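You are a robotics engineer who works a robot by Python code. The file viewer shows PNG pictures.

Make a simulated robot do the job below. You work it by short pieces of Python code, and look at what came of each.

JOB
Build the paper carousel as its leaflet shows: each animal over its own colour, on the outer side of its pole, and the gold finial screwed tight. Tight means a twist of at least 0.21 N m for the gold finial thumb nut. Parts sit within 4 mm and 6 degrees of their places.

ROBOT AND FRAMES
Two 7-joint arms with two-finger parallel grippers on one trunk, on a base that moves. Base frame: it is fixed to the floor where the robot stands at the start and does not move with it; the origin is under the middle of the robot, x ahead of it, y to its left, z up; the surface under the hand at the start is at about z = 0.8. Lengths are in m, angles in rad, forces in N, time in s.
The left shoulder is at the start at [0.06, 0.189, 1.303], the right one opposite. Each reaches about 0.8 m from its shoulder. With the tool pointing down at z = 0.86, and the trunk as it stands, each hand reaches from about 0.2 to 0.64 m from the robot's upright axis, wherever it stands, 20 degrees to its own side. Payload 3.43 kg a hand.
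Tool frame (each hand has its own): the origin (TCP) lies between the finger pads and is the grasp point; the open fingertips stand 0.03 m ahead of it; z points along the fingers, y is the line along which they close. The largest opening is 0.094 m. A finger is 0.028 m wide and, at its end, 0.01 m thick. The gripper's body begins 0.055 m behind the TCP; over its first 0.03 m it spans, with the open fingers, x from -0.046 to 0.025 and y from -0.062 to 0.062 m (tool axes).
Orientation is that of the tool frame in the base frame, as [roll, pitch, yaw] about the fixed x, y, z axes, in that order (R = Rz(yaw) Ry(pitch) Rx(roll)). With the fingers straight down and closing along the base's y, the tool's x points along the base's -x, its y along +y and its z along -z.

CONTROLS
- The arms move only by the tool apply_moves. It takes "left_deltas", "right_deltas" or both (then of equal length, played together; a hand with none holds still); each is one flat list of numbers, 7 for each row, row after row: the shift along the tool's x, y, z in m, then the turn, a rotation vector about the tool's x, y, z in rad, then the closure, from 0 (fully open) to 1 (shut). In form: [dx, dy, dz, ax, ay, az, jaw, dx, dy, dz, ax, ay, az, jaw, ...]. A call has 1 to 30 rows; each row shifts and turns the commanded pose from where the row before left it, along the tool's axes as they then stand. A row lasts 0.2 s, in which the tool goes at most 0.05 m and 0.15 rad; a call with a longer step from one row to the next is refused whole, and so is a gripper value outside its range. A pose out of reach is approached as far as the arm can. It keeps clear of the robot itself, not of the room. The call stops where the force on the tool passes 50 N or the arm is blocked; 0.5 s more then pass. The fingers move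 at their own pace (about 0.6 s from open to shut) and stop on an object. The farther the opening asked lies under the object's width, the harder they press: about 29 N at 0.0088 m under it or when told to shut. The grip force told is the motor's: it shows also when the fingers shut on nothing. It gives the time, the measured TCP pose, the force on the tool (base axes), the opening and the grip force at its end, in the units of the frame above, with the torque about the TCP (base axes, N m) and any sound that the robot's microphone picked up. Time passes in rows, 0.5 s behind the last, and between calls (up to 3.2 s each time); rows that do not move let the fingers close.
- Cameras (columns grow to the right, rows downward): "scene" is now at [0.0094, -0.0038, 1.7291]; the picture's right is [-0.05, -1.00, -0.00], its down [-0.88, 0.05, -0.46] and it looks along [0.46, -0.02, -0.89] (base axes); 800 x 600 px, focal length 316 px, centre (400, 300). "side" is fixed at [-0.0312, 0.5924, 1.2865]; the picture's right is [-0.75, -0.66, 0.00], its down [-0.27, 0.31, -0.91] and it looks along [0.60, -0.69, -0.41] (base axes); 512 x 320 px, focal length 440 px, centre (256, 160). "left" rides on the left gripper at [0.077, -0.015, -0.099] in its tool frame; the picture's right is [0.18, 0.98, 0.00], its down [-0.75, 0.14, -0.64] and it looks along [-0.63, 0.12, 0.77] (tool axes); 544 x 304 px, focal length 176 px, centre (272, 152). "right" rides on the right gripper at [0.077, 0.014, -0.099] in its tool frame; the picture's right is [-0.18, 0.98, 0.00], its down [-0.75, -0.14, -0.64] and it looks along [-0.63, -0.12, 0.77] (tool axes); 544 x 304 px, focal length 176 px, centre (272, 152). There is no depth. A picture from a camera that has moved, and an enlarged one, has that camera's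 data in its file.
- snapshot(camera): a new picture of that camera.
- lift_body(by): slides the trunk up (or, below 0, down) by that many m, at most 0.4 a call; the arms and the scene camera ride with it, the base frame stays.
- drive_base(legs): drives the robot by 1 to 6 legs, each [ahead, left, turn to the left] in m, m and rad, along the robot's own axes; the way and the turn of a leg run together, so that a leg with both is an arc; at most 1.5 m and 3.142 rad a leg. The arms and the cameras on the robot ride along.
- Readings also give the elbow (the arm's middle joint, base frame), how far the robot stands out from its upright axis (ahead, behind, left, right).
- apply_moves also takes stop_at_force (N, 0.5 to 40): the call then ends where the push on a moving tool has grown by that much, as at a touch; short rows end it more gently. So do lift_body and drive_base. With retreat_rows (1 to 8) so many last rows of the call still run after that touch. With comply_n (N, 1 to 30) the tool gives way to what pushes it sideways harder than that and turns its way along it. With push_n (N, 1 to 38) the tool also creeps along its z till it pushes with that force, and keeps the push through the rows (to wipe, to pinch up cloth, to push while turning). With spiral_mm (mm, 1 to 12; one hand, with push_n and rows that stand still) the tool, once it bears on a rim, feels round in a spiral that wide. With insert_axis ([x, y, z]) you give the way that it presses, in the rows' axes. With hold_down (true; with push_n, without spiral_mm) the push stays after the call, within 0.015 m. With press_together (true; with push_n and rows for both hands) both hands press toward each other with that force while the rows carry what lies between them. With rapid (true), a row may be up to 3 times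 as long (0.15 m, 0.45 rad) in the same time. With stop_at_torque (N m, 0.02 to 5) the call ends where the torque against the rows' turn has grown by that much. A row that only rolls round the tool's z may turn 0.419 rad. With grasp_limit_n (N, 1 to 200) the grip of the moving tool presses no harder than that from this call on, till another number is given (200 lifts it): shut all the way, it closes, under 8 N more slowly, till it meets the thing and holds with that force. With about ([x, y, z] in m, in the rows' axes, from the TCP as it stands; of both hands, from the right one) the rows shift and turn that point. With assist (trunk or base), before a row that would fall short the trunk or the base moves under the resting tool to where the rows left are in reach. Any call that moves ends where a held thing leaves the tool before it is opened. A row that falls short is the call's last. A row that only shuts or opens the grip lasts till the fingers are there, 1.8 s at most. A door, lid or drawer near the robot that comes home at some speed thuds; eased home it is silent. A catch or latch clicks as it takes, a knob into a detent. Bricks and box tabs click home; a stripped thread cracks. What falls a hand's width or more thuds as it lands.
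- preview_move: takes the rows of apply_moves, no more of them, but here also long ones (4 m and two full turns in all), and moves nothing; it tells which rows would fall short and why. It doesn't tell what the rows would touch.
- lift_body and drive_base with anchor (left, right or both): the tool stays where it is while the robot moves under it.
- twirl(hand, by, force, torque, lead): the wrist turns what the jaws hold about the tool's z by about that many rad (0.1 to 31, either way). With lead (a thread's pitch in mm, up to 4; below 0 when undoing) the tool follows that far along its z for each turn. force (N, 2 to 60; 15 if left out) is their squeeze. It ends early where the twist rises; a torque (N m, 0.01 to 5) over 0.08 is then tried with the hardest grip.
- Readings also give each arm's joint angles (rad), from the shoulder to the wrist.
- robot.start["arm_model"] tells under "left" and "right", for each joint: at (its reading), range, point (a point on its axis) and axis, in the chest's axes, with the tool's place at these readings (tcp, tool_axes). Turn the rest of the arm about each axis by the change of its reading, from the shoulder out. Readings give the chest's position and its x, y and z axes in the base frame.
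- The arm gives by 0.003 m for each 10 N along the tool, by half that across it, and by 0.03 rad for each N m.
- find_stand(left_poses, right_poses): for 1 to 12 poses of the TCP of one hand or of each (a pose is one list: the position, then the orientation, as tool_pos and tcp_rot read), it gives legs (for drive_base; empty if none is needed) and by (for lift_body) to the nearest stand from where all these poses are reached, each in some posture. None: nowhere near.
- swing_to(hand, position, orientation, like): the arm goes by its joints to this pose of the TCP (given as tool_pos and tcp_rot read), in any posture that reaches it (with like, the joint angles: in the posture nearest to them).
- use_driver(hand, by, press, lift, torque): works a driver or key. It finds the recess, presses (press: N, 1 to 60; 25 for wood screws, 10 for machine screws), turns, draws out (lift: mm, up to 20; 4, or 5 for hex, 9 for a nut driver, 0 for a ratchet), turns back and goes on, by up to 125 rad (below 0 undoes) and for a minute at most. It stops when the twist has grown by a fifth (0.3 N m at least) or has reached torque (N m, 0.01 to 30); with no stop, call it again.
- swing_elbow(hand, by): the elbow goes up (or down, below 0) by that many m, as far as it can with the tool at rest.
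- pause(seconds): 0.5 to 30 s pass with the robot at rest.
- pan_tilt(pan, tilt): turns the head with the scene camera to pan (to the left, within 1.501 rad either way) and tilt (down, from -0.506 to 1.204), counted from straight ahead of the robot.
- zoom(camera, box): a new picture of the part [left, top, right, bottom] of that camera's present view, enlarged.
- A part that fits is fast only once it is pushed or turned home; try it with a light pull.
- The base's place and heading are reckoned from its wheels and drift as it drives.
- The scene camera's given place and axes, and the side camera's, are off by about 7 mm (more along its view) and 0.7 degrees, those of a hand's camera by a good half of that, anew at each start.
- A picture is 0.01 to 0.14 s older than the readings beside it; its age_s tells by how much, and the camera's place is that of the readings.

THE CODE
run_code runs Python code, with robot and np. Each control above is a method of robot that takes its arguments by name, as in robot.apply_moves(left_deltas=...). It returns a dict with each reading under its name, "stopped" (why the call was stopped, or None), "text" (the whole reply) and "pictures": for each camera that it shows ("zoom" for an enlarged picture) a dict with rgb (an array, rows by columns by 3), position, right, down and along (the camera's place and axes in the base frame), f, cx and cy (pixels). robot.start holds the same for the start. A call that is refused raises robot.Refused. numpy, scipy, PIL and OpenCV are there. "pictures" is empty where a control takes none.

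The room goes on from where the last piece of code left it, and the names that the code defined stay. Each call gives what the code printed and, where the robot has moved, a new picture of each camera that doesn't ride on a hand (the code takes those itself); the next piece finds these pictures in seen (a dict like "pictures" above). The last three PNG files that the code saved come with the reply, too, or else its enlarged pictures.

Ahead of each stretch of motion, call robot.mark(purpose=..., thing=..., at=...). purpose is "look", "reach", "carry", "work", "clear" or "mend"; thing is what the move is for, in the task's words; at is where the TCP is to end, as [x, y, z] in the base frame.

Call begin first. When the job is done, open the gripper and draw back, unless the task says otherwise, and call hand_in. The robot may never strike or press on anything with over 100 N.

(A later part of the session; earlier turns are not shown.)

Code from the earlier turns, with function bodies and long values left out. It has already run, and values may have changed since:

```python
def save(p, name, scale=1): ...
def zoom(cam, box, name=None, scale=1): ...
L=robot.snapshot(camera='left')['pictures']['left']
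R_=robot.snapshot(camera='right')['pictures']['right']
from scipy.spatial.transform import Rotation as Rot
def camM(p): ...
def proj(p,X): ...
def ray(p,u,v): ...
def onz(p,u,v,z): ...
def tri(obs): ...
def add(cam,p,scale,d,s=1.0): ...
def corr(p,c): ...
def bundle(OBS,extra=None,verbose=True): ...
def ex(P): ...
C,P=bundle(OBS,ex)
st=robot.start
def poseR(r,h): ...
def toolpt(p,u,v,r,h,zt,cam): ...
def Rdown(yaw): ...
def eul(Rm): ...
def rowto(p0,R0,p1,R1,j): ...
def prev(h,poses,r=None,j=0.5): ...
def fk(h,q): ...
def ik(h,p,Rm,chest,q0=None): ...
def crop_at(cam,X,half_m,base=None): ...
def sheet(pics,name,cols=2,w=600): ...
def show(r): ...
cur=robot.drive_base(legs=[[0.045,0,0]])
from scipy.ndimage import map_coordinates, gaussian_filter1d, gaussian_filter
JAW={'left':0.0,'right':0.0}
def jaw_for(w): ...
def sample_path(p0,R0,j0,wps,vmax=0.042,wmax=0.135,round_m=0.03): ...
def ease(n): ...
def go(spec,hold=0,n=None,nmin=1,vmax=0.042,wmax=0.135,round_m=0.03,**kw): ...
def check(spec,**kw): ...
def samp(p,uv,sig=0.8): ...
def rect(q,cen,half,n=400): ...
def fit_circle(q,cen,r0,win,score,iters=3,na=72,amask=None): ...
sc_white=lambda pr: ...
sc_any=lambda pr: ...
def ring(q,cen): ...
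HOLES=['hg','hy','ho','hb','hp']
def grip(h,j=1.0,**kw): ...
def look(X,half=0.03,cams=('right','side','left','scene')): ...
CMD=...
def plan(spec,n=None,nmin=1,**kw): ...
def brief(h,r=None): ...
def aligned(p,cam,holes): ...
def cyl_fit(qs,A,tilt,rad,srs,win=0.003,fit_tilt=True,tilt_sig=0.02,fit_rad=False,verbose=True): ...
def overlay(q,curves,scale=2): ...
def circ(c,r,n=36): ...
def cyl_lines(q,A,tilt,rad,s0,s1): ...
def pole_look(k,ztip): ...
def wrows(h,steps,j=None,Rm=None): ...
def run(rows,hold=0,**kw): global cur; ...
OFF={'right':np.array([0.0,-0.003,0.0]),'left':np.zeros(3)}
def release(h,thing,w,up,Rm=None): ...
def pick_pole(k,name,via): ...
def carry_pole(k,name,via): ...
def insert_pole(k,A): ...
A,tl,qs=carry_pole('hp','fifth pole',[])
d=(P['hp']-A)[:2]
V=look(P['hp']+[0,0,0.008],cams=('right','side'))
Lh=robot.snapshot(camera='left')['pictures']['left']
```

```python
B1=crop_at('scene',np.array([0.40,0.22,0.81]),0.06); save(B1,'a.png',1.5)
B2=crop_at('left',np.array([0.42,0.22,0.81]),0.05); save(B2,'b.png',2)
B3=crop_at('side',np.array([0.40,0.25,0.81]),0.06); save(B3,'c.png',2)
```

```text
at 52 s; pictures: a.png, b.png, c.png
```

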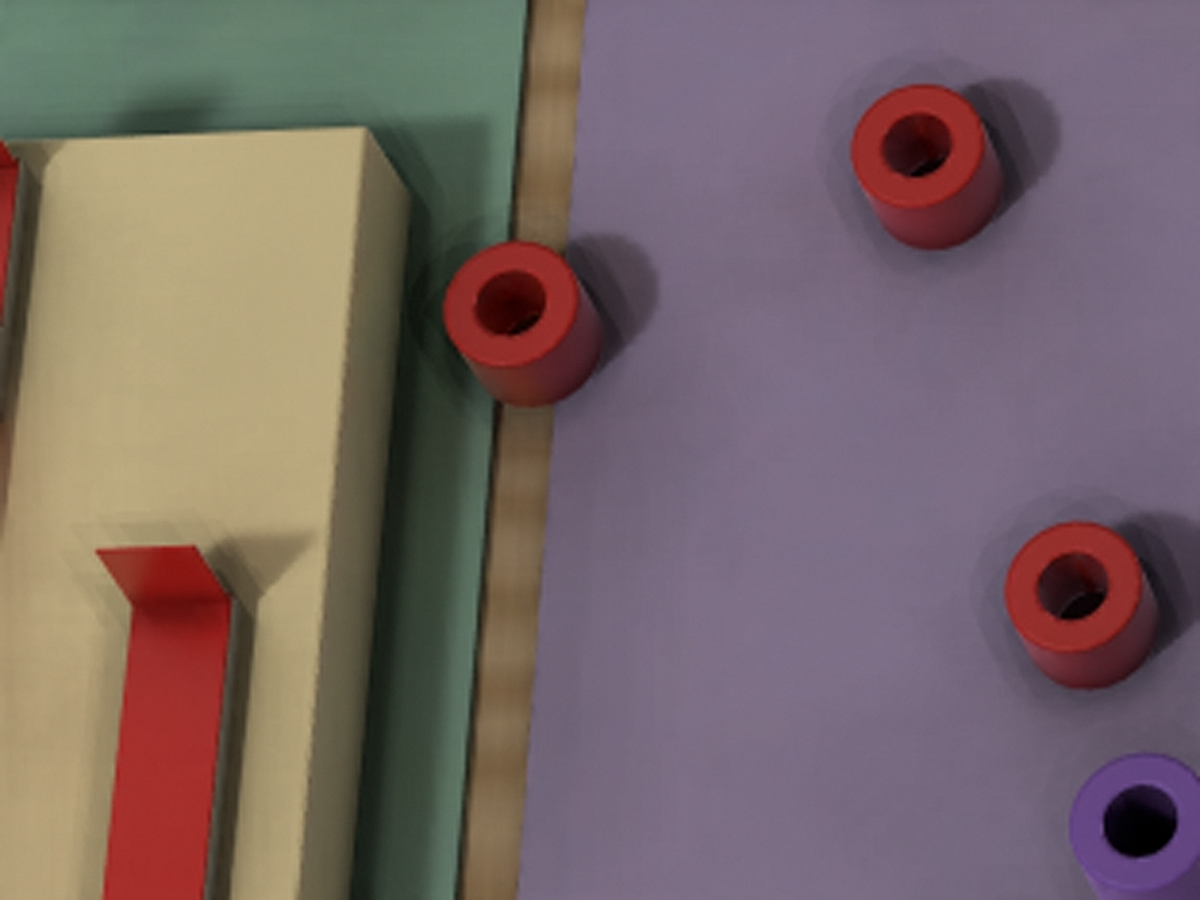

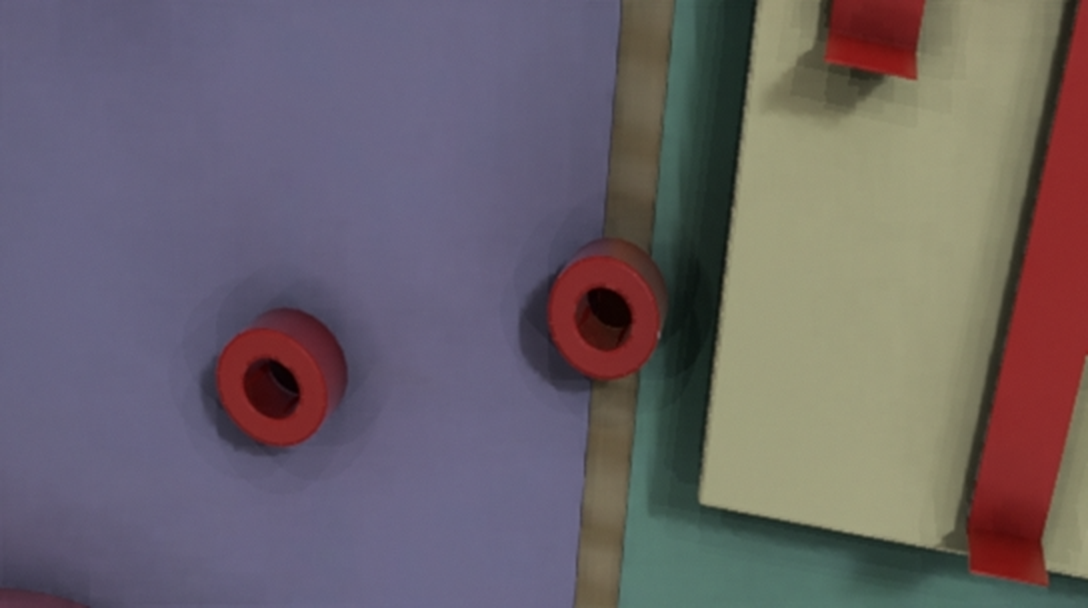

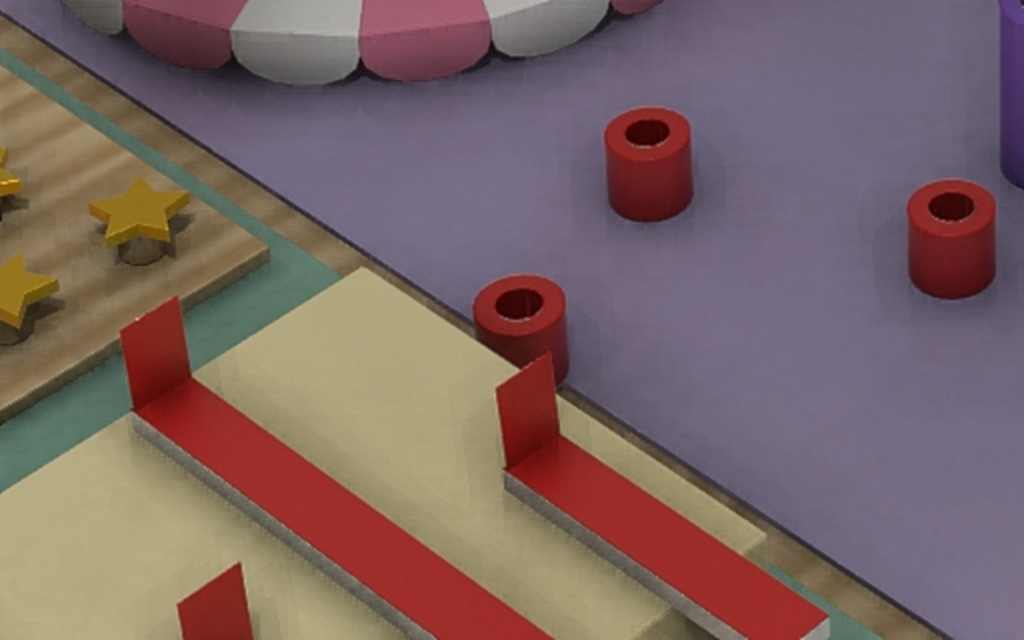

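```python
OFF['left']=np.array([0.0005,-0.002,0.0])
release('right','fifth pole',0.026,[0,0,0.058])
g=np.r_[P['pA'][:2]+OFF['left'][:2],0.861]; j=jaw_for(0.036)
spec={'right':[([0.425,-0.10,1.0],Rdown(0.3),jaw_for(0.03)),([0.385,-0.25,0.99],Rdown(np.pi/2),jaw_for(0.038))],
      'left':[([g[0],g[1]+0.01,0.97],Rdown(0),j),([g[0],g[1],0.92],Rdown(0),j),(g,Rdown(0),j)]}
check(spec)
robot.mark(purpose='reach',thing='first purple spacer',at=[float(v) for v in g])
go(spec)
V=look(P['pA'],0.03,cams=('left','side')); sheet(list(V.values()),'a.png',w=800)
save(robot.snapshot(camera='left')['pictures']['left'],'b.png',2)
save(robot.snapshot(camera='right')['pictures']['right'],'c.png',2)
```

```text
right pos [0.4268, -0.0509, 0.987] err [-5.1 -2.1  0.6] [ 0.001  0.003 -0.002] rot [3.141, -0.003, 3.14] F [0.5, -0.2, 0.3] T [-0.01, 0.02, 0.02] w 0.0262 g 0.1 stopped None
13 rows: every row is in reach
right pos [0.3838, -0.2506, 0.9894] err [-1.2 -0.6 -0.6] [0.002 0.003 0.004] rot [3.139, 0.002, -1.567] F [0.0, -0.2, 0.5] T [0.02, -0.02, -0.01] w 0.0378 g 0.1 stopped None
left pos [0.3826, 0.1116, 0.8626] err [-2.1 -3.6  1.6] [-0.001 -0.001  0.002] rot [-3.141, 0.001, -3.14] F [-0.3, 0.2, 0.1] T [0.03, 0.01, 0.02] w 0.0361 g 0.0 stopped None
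at 57 s; pictures: scene, side, a.png, b.png, c.png
```

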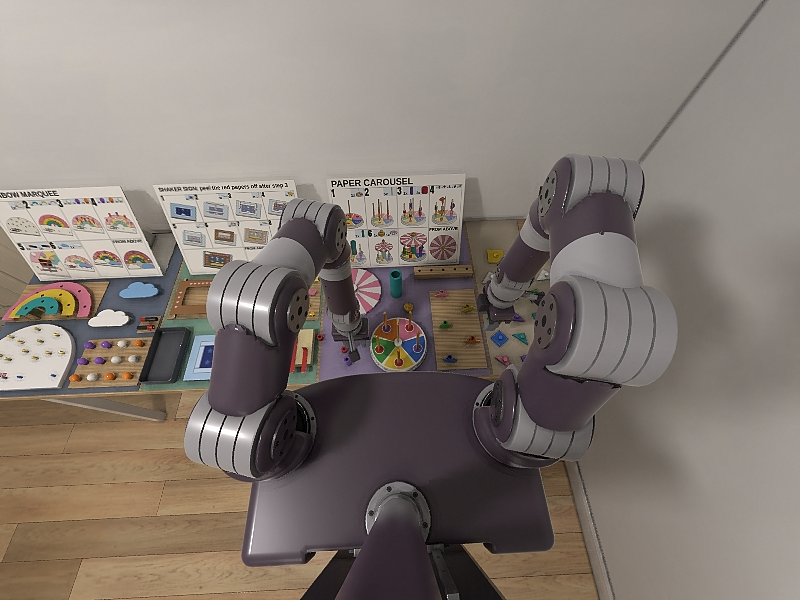

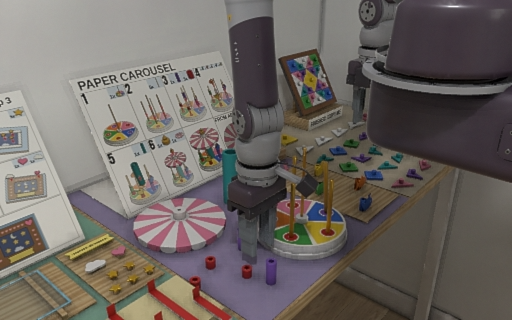

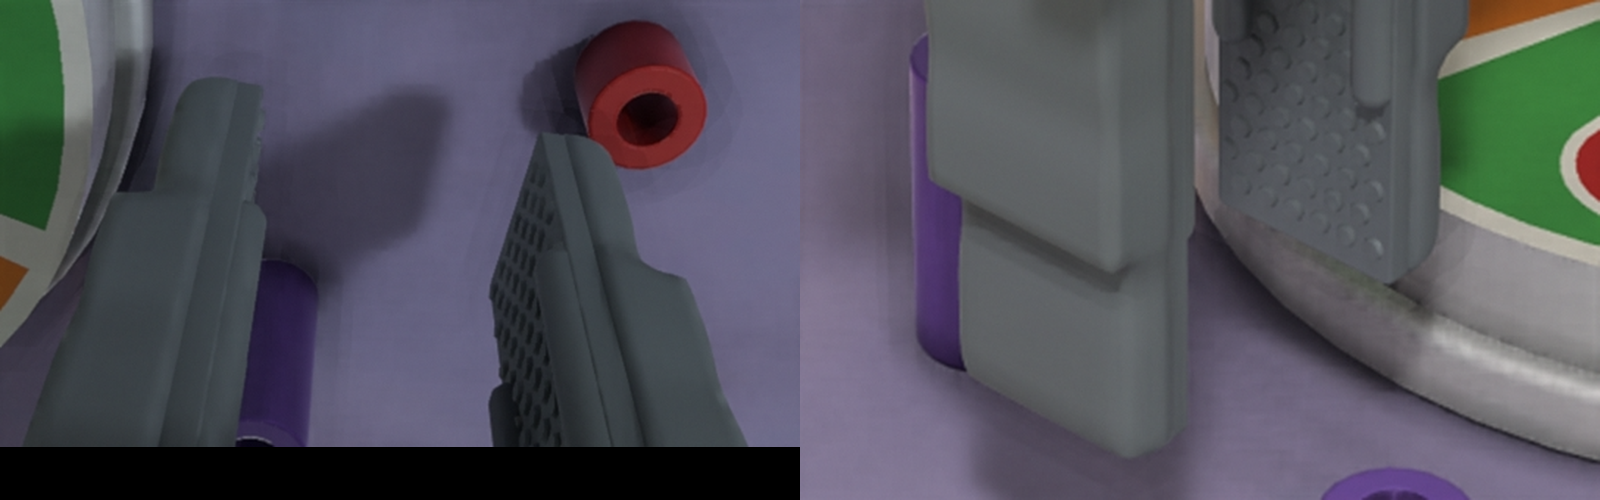

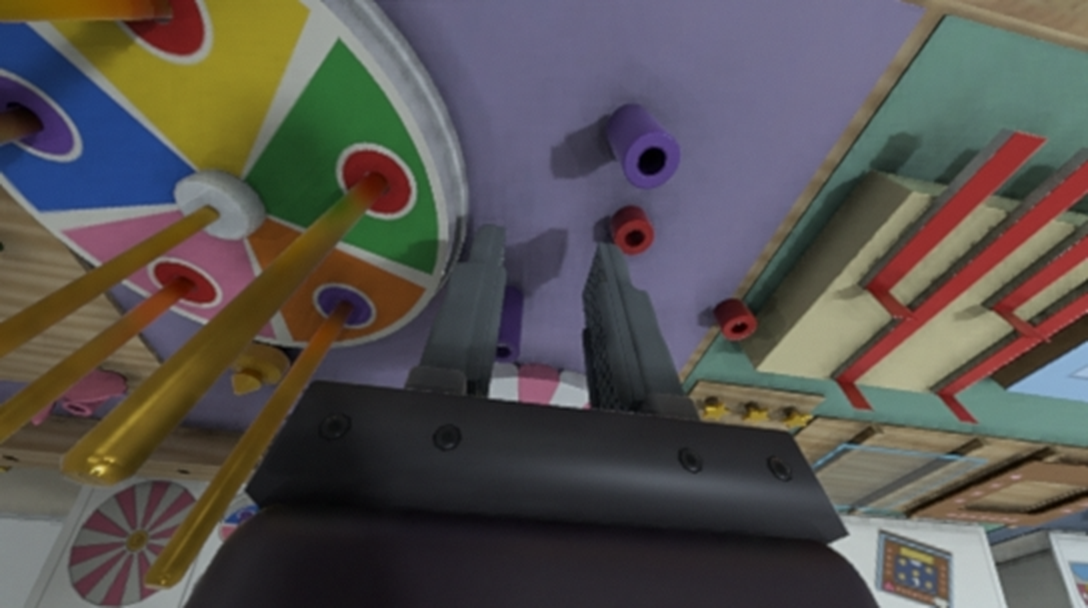

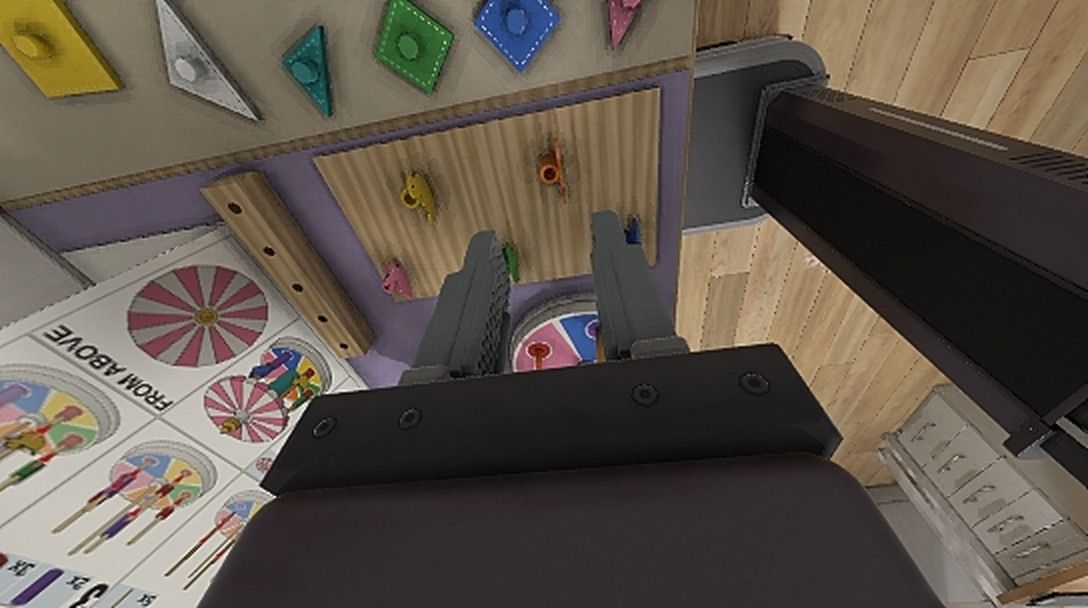

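```python
X=np.array([0.43,0.105,0.825])
V=look(X,0.045,cams=('left','side','scene')); sheet(list(V.values()),'a.png',w=800)
print(cur['text'])
```

```text
t: 56.8
left_tool_pos: [0.3826, 0.1116, 0.8626]
left_tcp_rot: [-3.141, 0.001, -3.14]
left_contact_force: [-0.3, 0.2, 0.1]
left_ft_torque: [0.03, 0.01, 0.02]
left_gripper_width: 0.0361
left_finger_force: 0.0
left_joint angles: [-0.264, 0.983, 0.661, 1.63, -0.016, -0.134, 0.281]
left_elbow: [0.3814, 0.1119, 1.3423]
right_tool_pos: [0.3838, -0.2506, 0.9894]
right_tcp_rot: [3.139, 0.002, -1.567]
right_contact_force: [0.0, -0.2, 0.5]
right_ft_torque: [0.02, -0.02, -0.01]
right_gripper_width: 0.0378
right_finger_force: 0.1
right_joint angles: [0.22, 0.33, 0.967, 1.71, 0.01, 0.134, -1.805]
right_elbow: [0.3136, -0.2357, 1.4579]
left joints allow a turn about the tool's z of: [6.109, -2.618]
right joints allow a turn about the tool's z of: [6.283, -1.222]
trunk travel left (down, up): [-0.871, 0.119]
robot x, y, heading: [0.0416, 0.0009, -0.002]
stands out: [0.417, 0.246, 0.269, 0.355]
chest position: [0.046, -0.0022, 1.2983]
chest axes: [[1.0, -0.0005, -0.0016], [0.0005, 1.0, 0.0005], [0.0016, -0.0005, 1.0]]
head pan, tilt: [-0.052, 1.087]
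at 57 s; pictures: a.png
```

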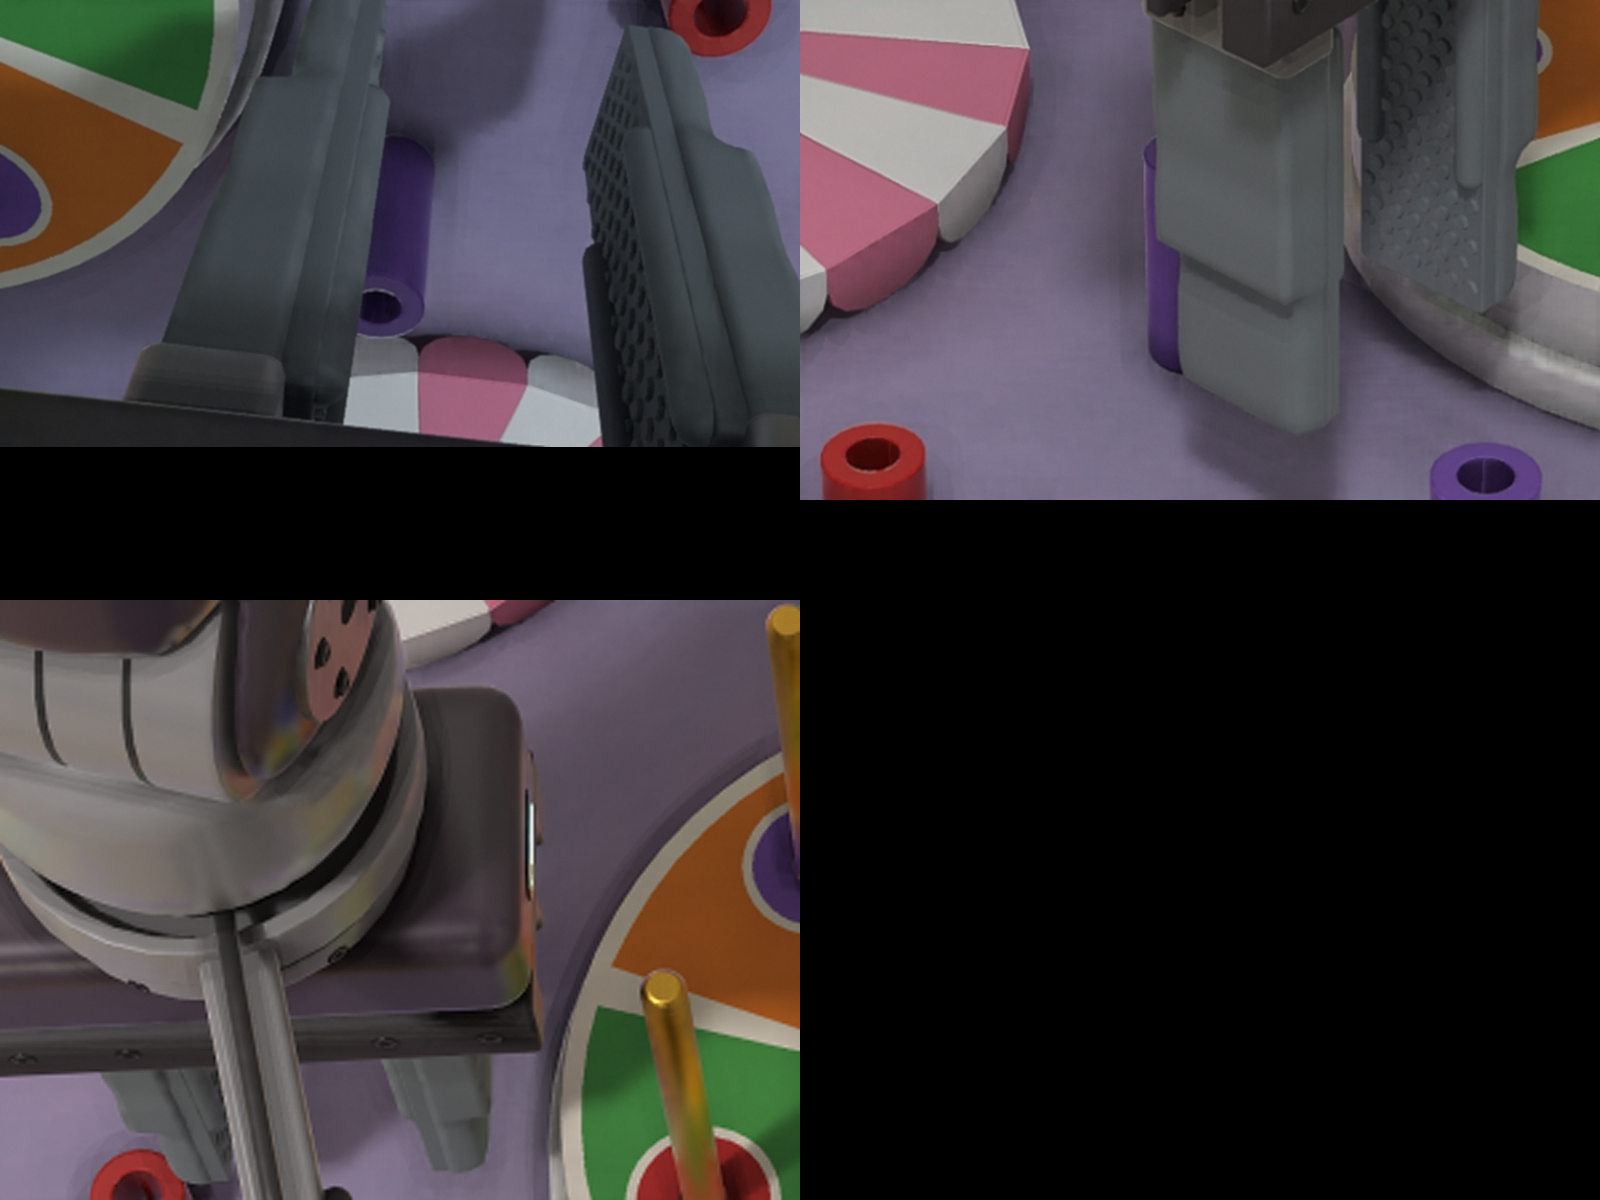

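```python
Lh=robot.snapshot(camera='left')['pictures']['left']
ql=corr(V['left'],C['left']); sc=544/800
print('new top',onz(ql,381*sc,305*sc,0.8442))
for k in ['hg','ho','hp','hy','hb']:
    z=crop_at('left',P[k],0.025,Lh); res=ring(corr(z,C['left']),P[k]); print(k,None if res is None else (np.round((res[0]-P[k])[:2]*1000,2),round(res[1]*1000,2),round(res[2],2)))
sc_dark=lambda pr: np.diff(pr.sum(-1),axis=1)
for k in ['pB','r1','r3']:
    z=crop_at('left',P[k],0.02,Lh); res=fit_circle(corr(z,C['left']),P[k],0.0047,0.003,sc_dark,iters=4); print(k,np.round((res[0]-P[k])[:2]*1000,2),round(res[1]*1000,2),round(res[2],2))
t,Rm=poseR(cur,'left'); w=cur['left_gripper_width']/2
def fingers(t,Rm,w,zt=0.03):
    out=[]
    for s in (1,-1):
        for y in (w,w+0.01):
            out+=[t+Rm@[x,s*y,zt] for x in np.linspace(-0.014,0.014,15)]
        for x in (-0.014,0.014):
            out+=[t+Rm@[x,s*w,z] for z in np.linspace(0,zt,10)]
    return np.array(out)
Vs=crop_at('side',t-[0,0,0.03],0.035); Vl=crop_at('left',t-[0,0,0.03],0.03,Lh); Vc=crop_at('scene',t-[0,0,0.03],0.035)
sheet([overlay(corr(p,C[c]),[(fingers(t,Rm,w),(0,255,0)),(circ(P['pA'],0.009),(255,255,0))]) for p,c in ((Vs,'side'),(Vl,'left'),(Vc,'scene'))],'a.png',w=800)
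```

```text
new top [0.43344028 0.10327816 0.8442    ]
hg (array([ 0.94, -0.59]), np.float64(12.49), np.float64(0.88))
ho (array([ 1.04, -0.46]), np.float64(12.48), np.float64(0.88))
hp (array([ 0.95, -0.62]), np.float64(12.46), np.float64(0.89))
hy (array([ 0.95, -0.47]), np.float64(12.51), np.float64(0.46))
hb (array([ 1.08, -0.62]), np.float64(12.45), np.float64(0.61))
pB [ 1.08 -0.35] 4.62 1.0
r1 [ 1.09 -0.5 ] 4.63 0.97
r3 [ 1.19 -0.8 ] 4.6 0.88
at 57 s; pictures: a.png
```

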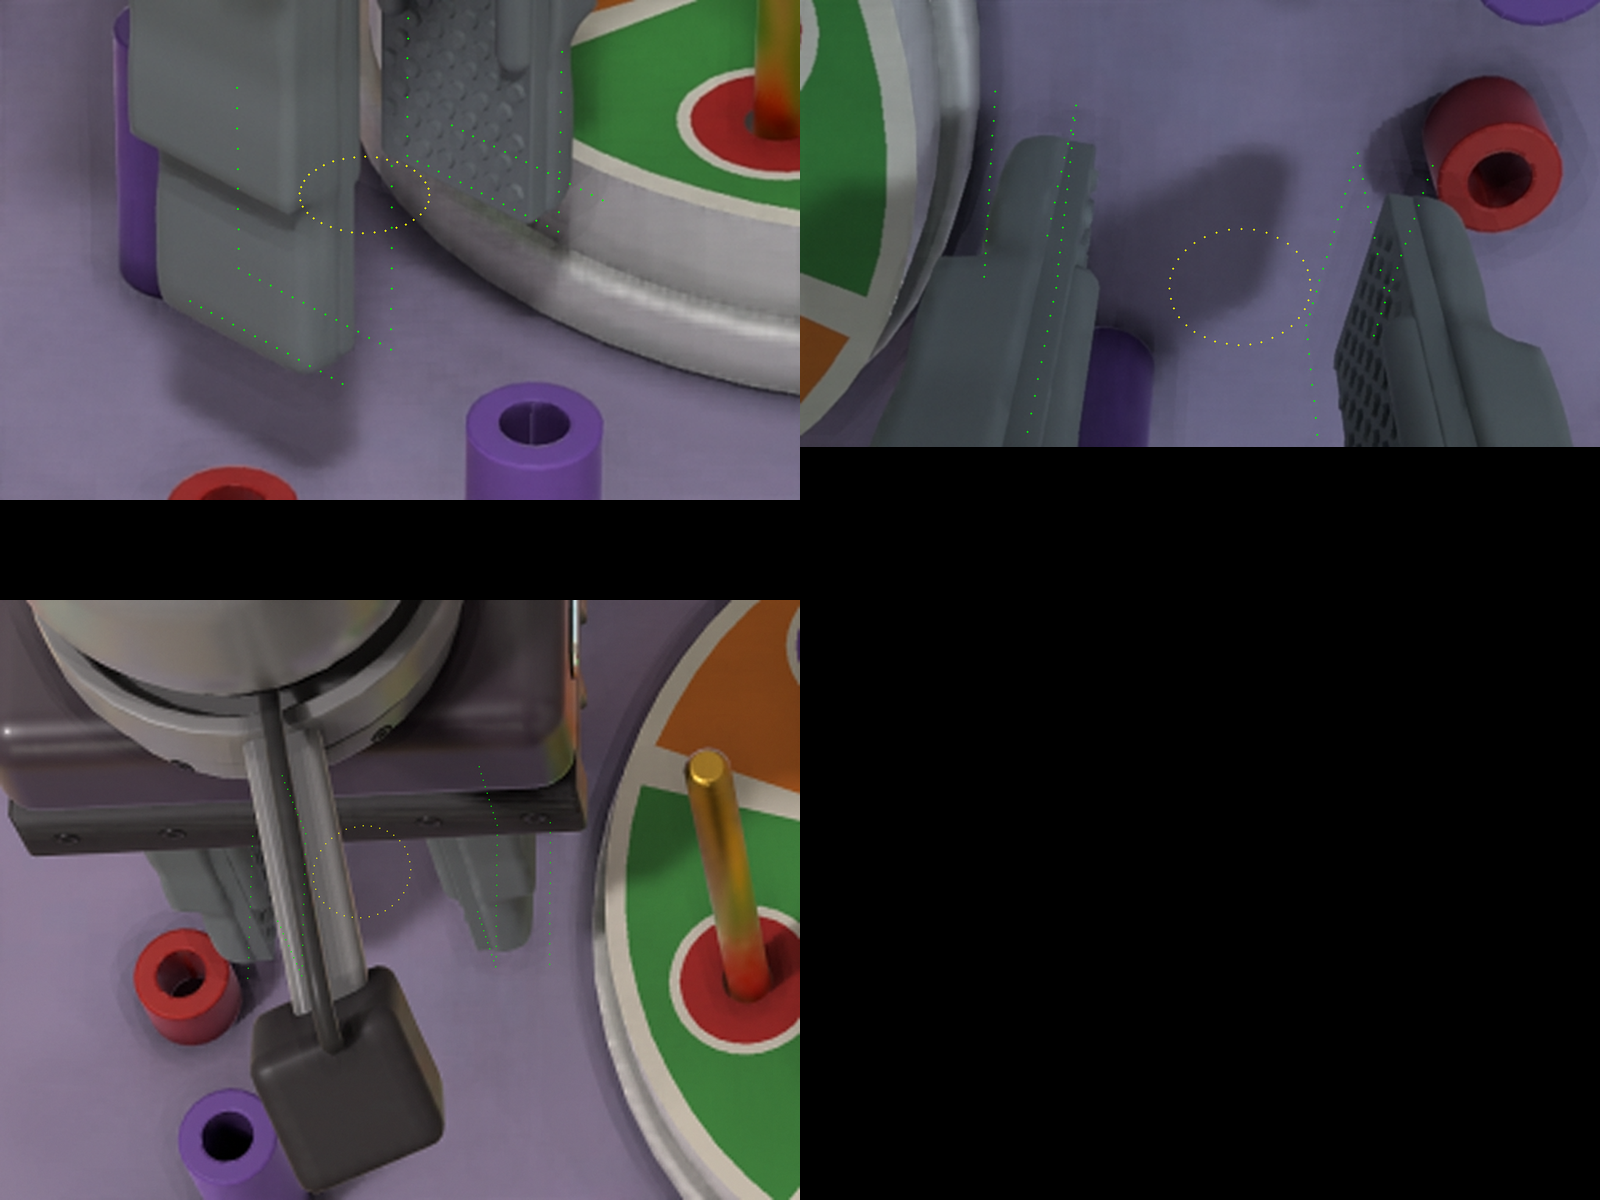

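```python
MOUNT={}
for h,pic in (('left',L),('right',R_)):
    t,Rm=poseR(st,h); MOUNT[h]=camM(pic)@Rm
MOUNT_T={'left':np.array([0.077,-0.0145,-0.099]),'right':np.array([0.077,0.0145,-0.099])}
def pose_pic(h,p):
    Rm=camM(p).T@MOUNT[h]; Rm=Rot.from_matrix(Rm).as_matrix()
    return np.array(p['position'])-Rm@MOUNT_T[h],Rm
def snap(h): return robot.snapshot(camera=h)['pictures'][h]
t,Rm=pose_pic('left',snap('left')); print('settled',np.round(t,4),np.round(eul(Rm),4),'CMD',CMD['left'][0])
P['pA']=np.array([0.4324,0.1038,0.8442])
OFF['left']=np.array([0.0,-0.0025,0.0])
g=np.r_[P['pA'][:2]+OFF['left'][:2],0.861]
robot.mark(purpose='mend',thing='first purple spacer',at=[float(v) for v in g])
JAW['left']=jaw_for(0.046)
go({'left':[(g,Rdown(0),jaw_for(0.046))]},n=5)
Lh=snap('left'); t,Rm=pose_pic('left',Lh); print('settled',np.round(t,4))
V=look(P['pA'],0.03,cams=('left','side')); w=cur['left_gripper_width']/2
sheet([overlay(corr(p,C[c]),[(fingers(t,Rm,w),(0,255,0)),(circ(P['pA'],0.009),(255,255,0))]) for c,p in V.items()],'a.png',w=800)
```

```text
settled [0.3841 0.1138 0.8631] [-3.1393e+00 -1.9000e-03 -3.1390e+00] CMD [0.38473274 0.11522583 0.861     ]
left pos [0.4299, 0.0991, 0.8614] err [-2.5 -2.2  0.4] [ 0.002 -0.001  0.002] rot [3.14, 0.001, -3.14] F [-0.2, -0.2, 0.0] T [-0.01, 0.0, 0.03] w 0.046 g 0.0 stopped None
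settled [0.4299 0.0987 0.8611]
at 59 s; pictures: scene, side, a.png
```

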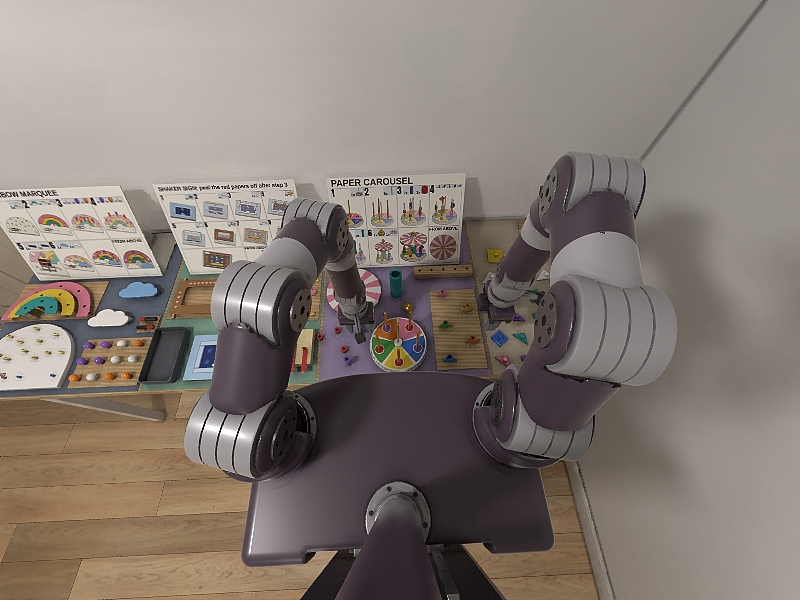

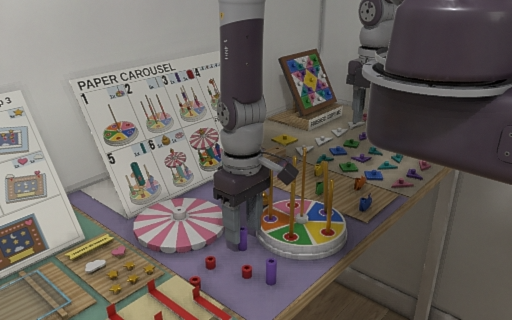

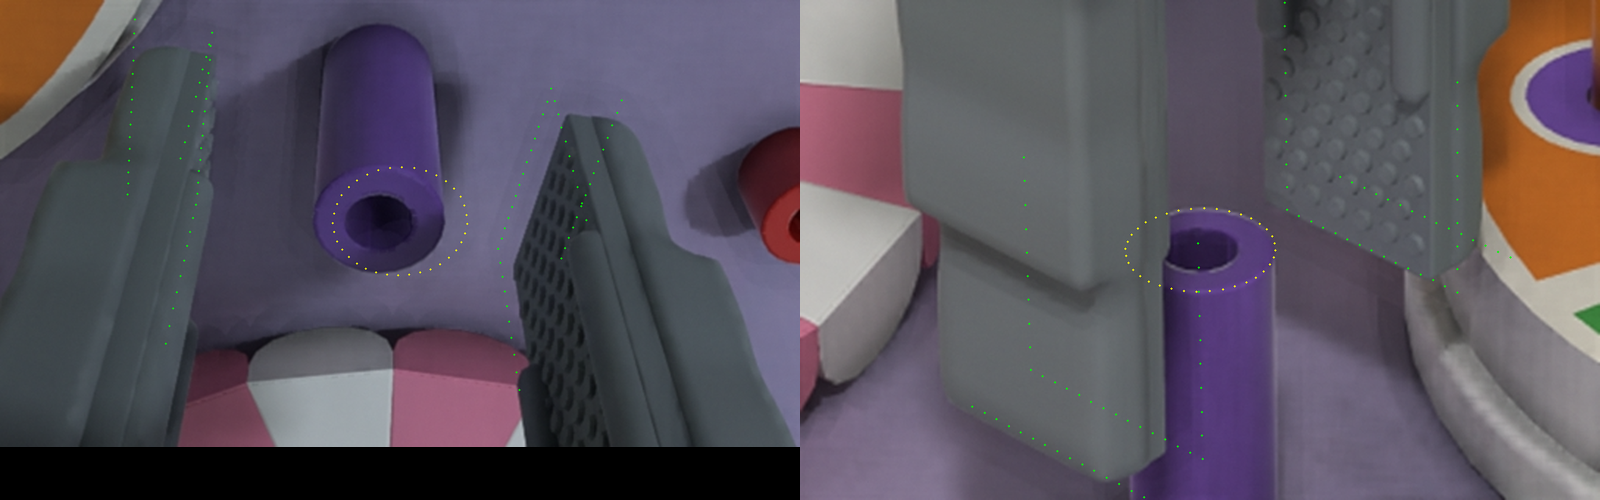

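```python
grip('left')
def inhand(h,X,rad=0.00465,win=0.003,score=None,name='a.png'):
    """find the bore of the held part (top at the height of X); keep it in camera axes"""
    p=crop_at(h,X,0.02); q=corr(p,C[h]); best=None
    for dx in (0,-0.002,0.002):
        for dy in (0,-0.002,0.002,-0.004,0.004):
            try: res=fit_circle(q,np.array(X)+[dx,dy,0],rad,win,score or sc_dark,iters=4)
            except Exception: continue
            if abs(res[1]-rad)<0.0004 and (best is None or res[2]>best[2]): best=res
    print('bore',np.round(best[0],4),round(best[1]*1000,2),round(best[2],2))
    t,Rm=pose_pic(h,p); print('in tool',np.round(Rm.T@(best[0]-t)*1000,1))
    img=overlay(q,[(circ(best[0],best[1]),(0,255,0))])
    return dict(c=camM(q)@(best[0]-q['position']),up=camM(q)@np.array([0,0,1.0]),tool=Rm.T@(best[0]-t)),img
HELD,img=inhand('left',P['pA'])
ZTOP=0.9374
TOP={}
def deck_aligned(cam,holes=None):
    b=snap(cam); ds=[]
    for k in holes or HOLES:
        q0=corr(b,C[cam]); uv=proj(q0,P[k])[0]; H,W=b['rgb'].shape[:2]
        if not(8<uv[0]<W-8 and 8<uv[1]<H-8): continue
        res=ring(corr(crop_at(cam,P[k],0.022,b),C[cam]),P[k])
        if res is not None and res[2]>0.45 and abs(res[1]-0.0125)<0.0003: ds.append(P[k]-res[0])
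    d=np.median(ds,0) if ds else None
    print(cam,'align',None if d is None else np.round(d*1000,2),len(ds),'spread',np.round(np.ptp(ds,axis=0)[:2]*1000,2) if ds else None)
    return b,d
def acrop(cam,X,half,al):
    q=corr(crop_at(cam,X,half,al[0]),C[cam]); q['position']=q['position']+al[1]; return q
def measure_pole(k,als,zlo=0.02):
    qs=[acrop(c,P[k]+[0,0,0.06],0.065 if c!='scene' else 0.04,al) for c,al in als.items()]
    A,tl=cyl_fit(qs,P[k],np.zeros(2),0.004,[(zlo,0.045)]*len(qs),win=0.003,tilt_sig=0.04,verbose=False)
    A,tl=cyl_fit(qs,A,tl,0.004,[(zlo,0.075)]*len(qs),win=0.002,tilt_sig=0.04,verbose=False)
    A,tl=cyl_fit(qs,A,tl,0.004,[(zlo,0.104)]*len(qs),win=0.0015,tilt_sig=0.04)
    top=A+np.r_[tl,1]*(ZTOP-A[2]); TOP[k]=top
    print(k,'foot',np.round((A-P[k])[:2]*1000,1),'top',np.round((top-P[k])[:2]*1000,1))
    return [overlay(q,[(circ(top,0.0025),(0,255,0)),(cyl_lines(q,A,tl,0.004,0.002,0.105),(0,255,0))]) for q in qs]
als={c:deck_aligned(c) for c in ('side','scene')}
ims=[]
for k in HOLES: ims+=measure_pole(k,als)
sheet(ims,'b.png',cols=4,w=450); sheet([img],'a.png',cols=1,w=700)
```

```text
left pos [0.4299, 0.0994, 0.8614] err [-2.5 -1.9  0.4] [0.002 0.001 0.002] rot [3.14, -0.001, -3.14] F [-0.41, -0.1, -0.56] T [0.0, -0.02, 0.01] w 0.0158 g 29.3 stopped None
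Traceback (most recent call last):
  File "code34", line 14, in <module>
    HELD,img=inhand('left',P['pA'])
             ~~~~~~^^^^^^^^^^^^^^^^
  File "code34", line 10, in inhand
    print('bore',np.round(best[0],4),round(best[1]*1000,2),round(best[2],2))
                          ~~~~^^^
TypeError: 'NoneType' object is not subscriptable
at 59 s; pictures: scene, side, 237_zoom.png
```

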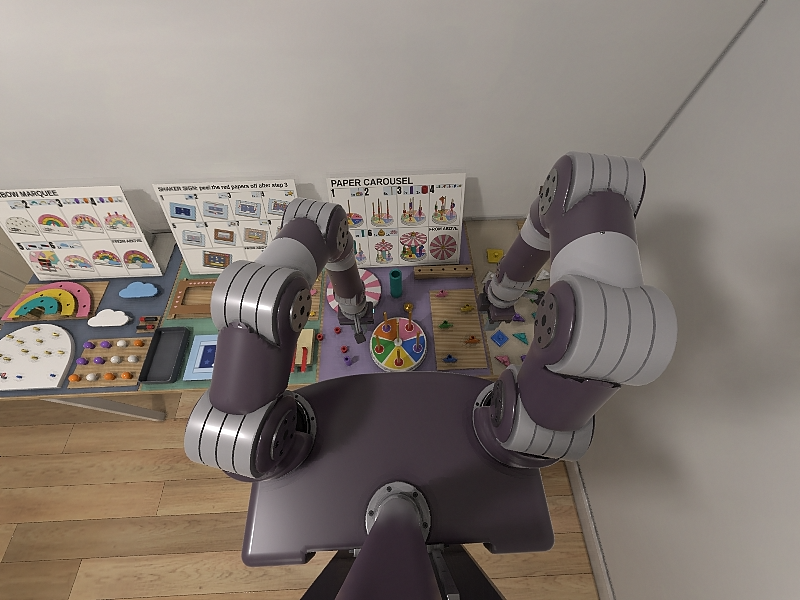

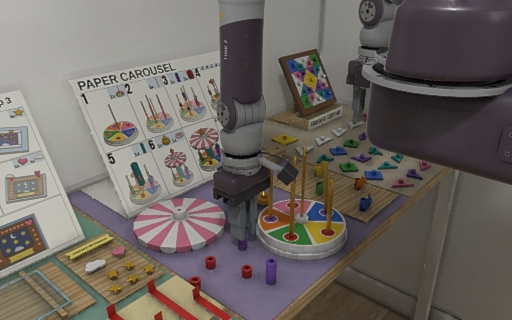

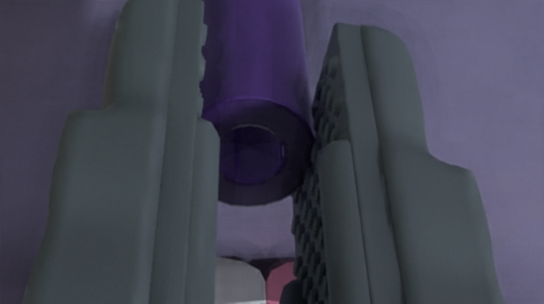

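```python
def circle_search(q,X,radii,span=0.004,arc=None):
    key='_log'
    if key not in q:
        im=np.log(gaussian_filter(np.asarray(q['rgb'],float),(1,1,0))+8); q[key]=im
    im=q[key]; ang=np.linspace(0,2*np.pi,90,endpoint=False); dirs=np.c_[np.cos(ang),np.sin(ang),0*ang]
    def val(pts):
        uv=proj(q,pts)-0.5
        return np.stack([map_coordinates(im[...,c],[uv[:,1],uv[:,0]],order=1,mode='nearest') for c in range(3)],-1)
    def score(cs):
        s=np.zeros(len(cs))
        for r in radii:
            a=val((cs[:,None,:]+dirs*(r-0.00025)).reshape(-1,3)); b=val((cs[:,None,:]+dirs*(r+0.00025)).reshape(-1,3))
            g=np.linalg.norm(a-b,axis=1).reshape(len(cs),-1); s+=np.sqrt(np.minimum(g,0.6)).mean(1)
        return s
    c=np.array(X,float)
    for sp,n in ((span,int(span/0.0002)*2+1),(0.0003,13)):
        g=np.linspace(-sp,sp,n); cs=c+np.array([[a,b,0] for a in g for b in g]); s=score(cs); c=cs[s.argmax()]
    return c,s.max()
def bright(q,gain=None):
    q=dict(q); im=np.asarray(q['rgb'],float)/255; q['rgb']=(255*im**0.55).astype(np.uint8); return q
def inhand(h,X,radii=(0.009,0.00465),span=0.005):
    p=crop_at(h,X,0.02); q=corr(p,C[h]); c,s=circle_search(q,X,radii,span)
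    t,Rm=pose_pic(h,p); print('top centre',np.round(c,4),'score',round(s,3),'in tool',np.round(Rm.T@(c-t)*1000,1))
    img=overlay(bright(q),[(circ(c,r),(0,255,0)) for r in radii])
    return dict(c=camM(q)@(c-q['position']),up=camM(q)@np.array([0,0,1.0]),tool=Rm.T@(c-t)),img
HELD,img=inhand('left',P['pA'])
ZTOP=0.9374
TOP={}
def deck_aligned(cam,holes=None):
    b=snap(cam); ds=[]
    for k in holes or HOLES:
        q0=corr(b,C[cam]); uv=proj(q0,P[k])[0]; H,W=b['rgb'].shape[:2]
        if not(8<uv[0]<W-8 and 8<uv[1]<H-8): continue
        res=ring(corr(crop_at(cam,P[k],0.022,b),C[cam]),P[k])
        if res is not None and res[2]>0.45 and abs(res[1]-0.0125)<0.0003: ds.append(P[k]-res[0])
    d=np.median(ds,0) if ds else None
    print(cam,'align',None if d is None else np.round(d*1000,2),len(ds),'spread',np.round(np.ptp(ds,axis=0)[:2]*1000,2) if ds else None)
    return b,d
def acrop(cam,X,half,al):
    q=corr(crop_at(cam,X,half,al[0]),C[cam]); q['position']=q['position']+al[1]; return q
def measure_pole(k,als,zlo=0.02):
    qs=[acrop(c,P[k]+[0,0,0.06],0.065 if c!='scene' else 0.04,al) for c,al in als.items()]
    A,tl=cyl_fit(qs,P[k],np.zeros(2),0.004,[(zlo,zlo+0.025)]*len(qs),win=0.003,tilt_sig=0.04,verbose=False)
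    A,tl=cyl_fit(qs,A,tl,0.004,[(zlo,max(0.075,zlo+0.035))]*len(qs),win=0.002,tilt_sig=0.04,verbose=False)
    A,tl=cyl_fit(qs,A,tl,0.004,[(zlo,0.104)]*len(qs),win=0.0015,tilt_sig=0.04)
    top=A+np.r_[tl,1]*(ZTOP-A[2]); TOP[k]=top
    print(k,'foot',np.round((A-P[k])[:2]*1000,1),'top',np.round((top-P[k])[:2]*1000,1))
    return [overlay(q,[(circ(top,0.0025),(0,255,0)),(cyl_lines(q,A,tl,0.004,0.002,0.105),(0,255,0))]) for q in qs]
als={c:deck_aligned(c) for c in ('side','scene')}
ims=[]
for k in HOLES: ims+=measure_pole(k,als)
sheet(ims,'b.png',cols=4,w=450); sheet([img],'a.png',cols=1,w=700)
```

```text
top centre [0.4334 0.101  0.8442] score 1.07 in tool [-3.5  1.8 16.8]
side align [ 0.57 -0.18  0.  ] 5 spread [0.26 0.32]
scene align [0.24 0.15 0.  ] 5 spread [0.24 0.32]
  inliers [58, 75] resid [0.0, -0.02] rad 3.99
hg foot [-0.2 -0.3] top [-0.5 -0.5]
  inliers [63, 76] resid [0.01, 0.0] rad 3.96
hy foot [-0.1  0.3] top [-0.1  0.3]
  inliers [50, 71] resid [0.01, -0.0] rad 3.94
ho foot [0.4 0.2] top [0.2 0.1]
  inliers [62, 78] resid [-0.01, 0.0] rad 3.94
hb foot [1.3 0.2] top [7.8 2.4]
  inliers [23, 78] resid [0.0, 0.0] rad 3.94
hp foot [ 2.6 -1.1] top [ 3.2 -1.1]
at 59 s; pictures: b.png, a.png
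```

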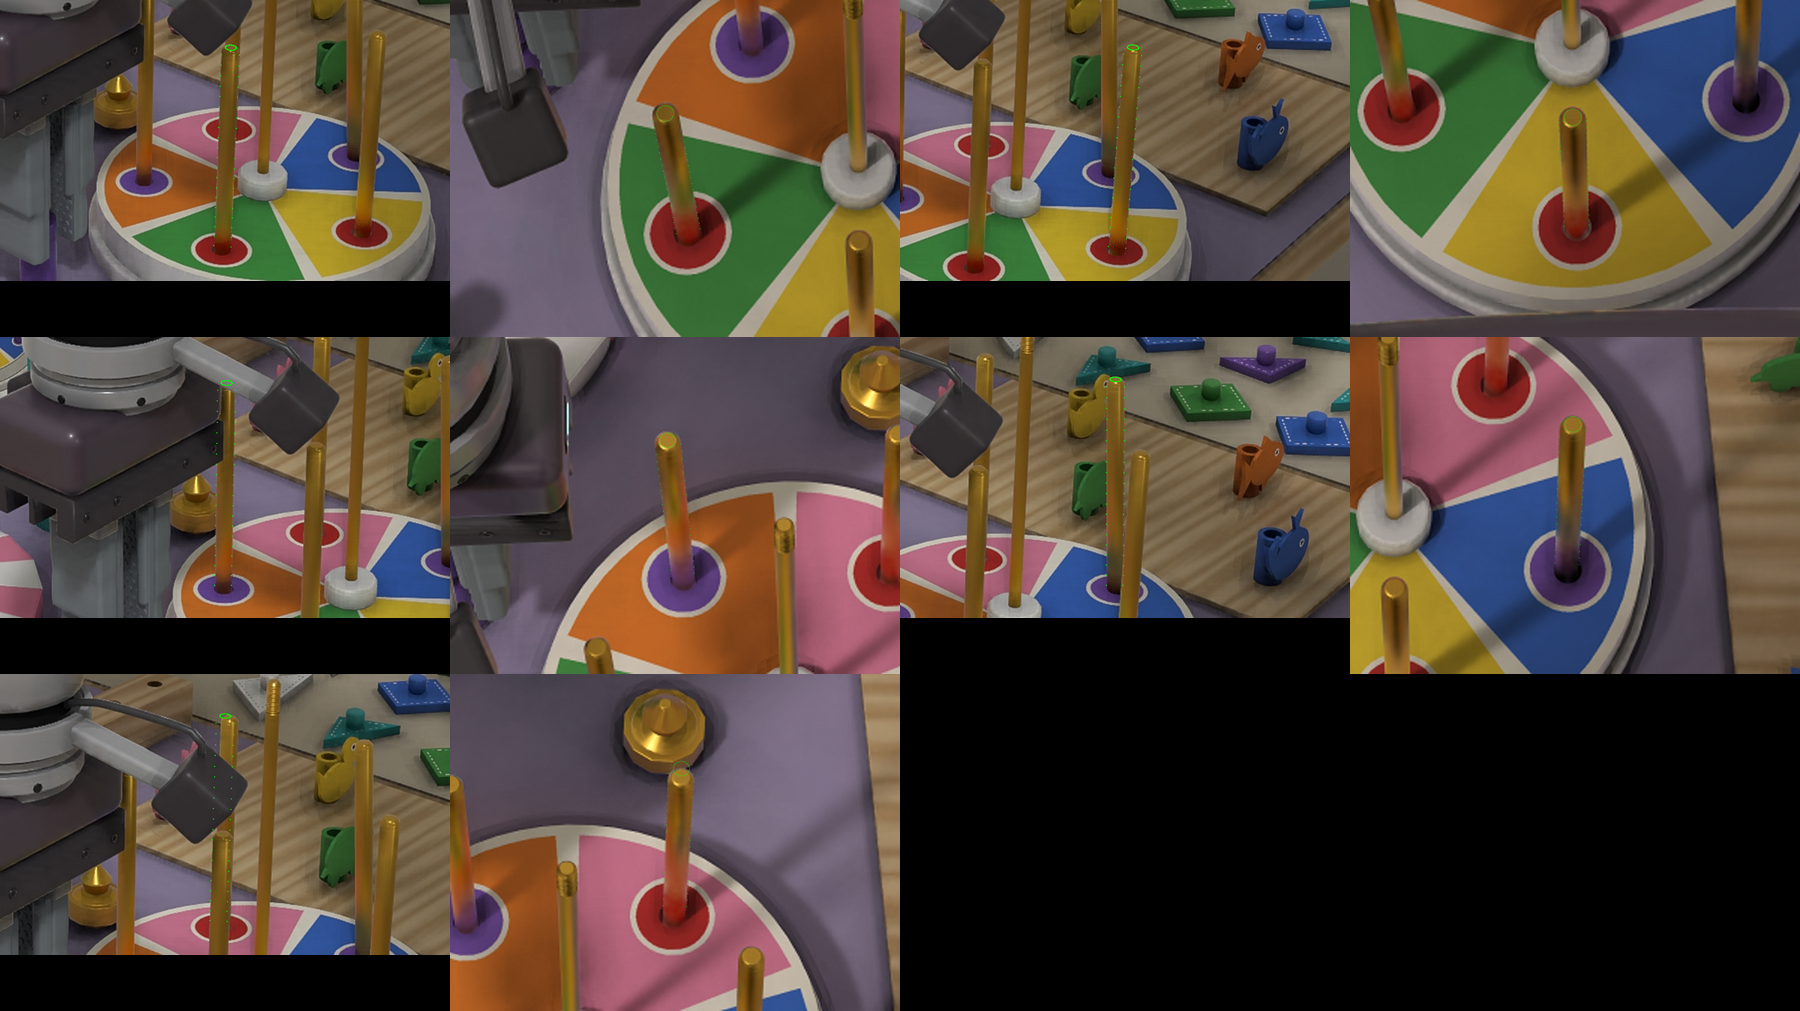

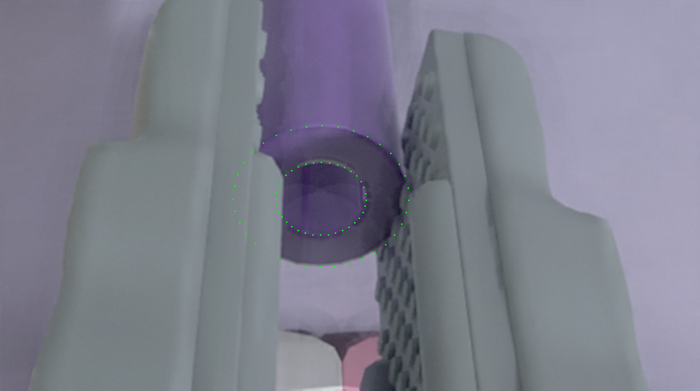

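```python
TOP['hp']=np.r_[P['hp'][:2]+[0,-0.0005],ZTOP]
YB={'left':np.array([0,0.0018,0]),'right':np.array([0,0.0,0])}  # camera's sideways bias in tool axes
def hover_target(h,top,yaw,length,gap):
    Rm=Rdown(yaw); tl=HELD['tool']-YB[h]+[0,0,length]
    return top+OFF[h]+[0,0,gap]-Rm@tl,Rm
def hover_look(h,k,length,radii=(0.009,0.00465),zlo=0.02,remeasure=True):
    als={c:deck_aligned(c) for c in (h,'side','scene')}
    als={c:a for c,a in als.items() if a[1] is not None}
    q=acrop(h,TOP[k]+[0,0,length*0.6],0.035,als[h])
    top=q['position']+camM(q).T@HELD['c']; up=camM(q).T@HELD['up']
    if remeasure:
        c,s=circle_search(q,top,radii,0.002); print('in-hand change mm',np.round((c-top)[:2]*1000,2),round(s,3))
    bot=top-up*length
    print('bottom',np.round(bot,4),'minus pole top mm',np.round((bot-TOP[k])*1000,2),'up',np.round(up,4))
    ims=[]
    for c,al in als.items():
        qq=q if c==h else acrop(c,TOP[k]+[0,0,length*0.3],0.035,al)
        tl=(TOP[k]-P[k])[:2]/(ZTOP-P[k][2])
        ims.append(overlay(bright(qq) if c==h else qq,[(circ(top,radii[0]),(0,255,0)),(circ(top,radii[1]),(0,255,0)),(circ(bot,radii[0]),(0,255,0)),(circ(TOP[k],0.0025,18),(255,0,0)),(cyl_lines(qq,TOP[k],tl,0.004,-0.05,-0.002),(255,0,0))]))
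    sheet(ims,'a.png',w=800)
    return bot
p,_=CMD['left']; g,Rm=hover_target('left',TOP['ho'],0,0.042,0.005)
robot.mark(purpose='carry',thing='first purple spacer',at=[float(g[0]),float(g[1]),0.887])
go({'left':[([p[0],p[1],0.93],Rdown(0),1.0),([g[0],0.08,g[2]+0.015],Rm,1.0),(g+[0,0,0.015],Rm,1.0),(g,Rm,1.0)]},round_m=0.02,vmax=0.036)
bot=hover_look('left','ho',0.042)
```

```text
left pos [0.4272, 0.0204, 1.0025] err [-1.8 -1.4  1.3] [0.002 0.001 0.002] rot [3.14, -0.001, -3.14] F [-0.3, -0.4, 0.5] T [0.03, 0.01, -0.02] w 0.0158 g 29.0 stopped None
left align [ 0.2  -0.15  0.  ] 3 spread [0.05 0.15]
side align [ 0.57 -0.19  0.  ] 5 spread [0.26 0.33]
scene align [0.23 0.13 0.  ] 5 spread [0.24 0.34]
in-hand change mm [0.05 0.15] 1.175
bottom [0.4311 0.0231 0.9439] minus pole top mm [-1.47 -1.3   6.55] up [ 1.0e-04 -3.1e-03  1.0e+00]
at 61 s; pictures: scene, side, a.png
```

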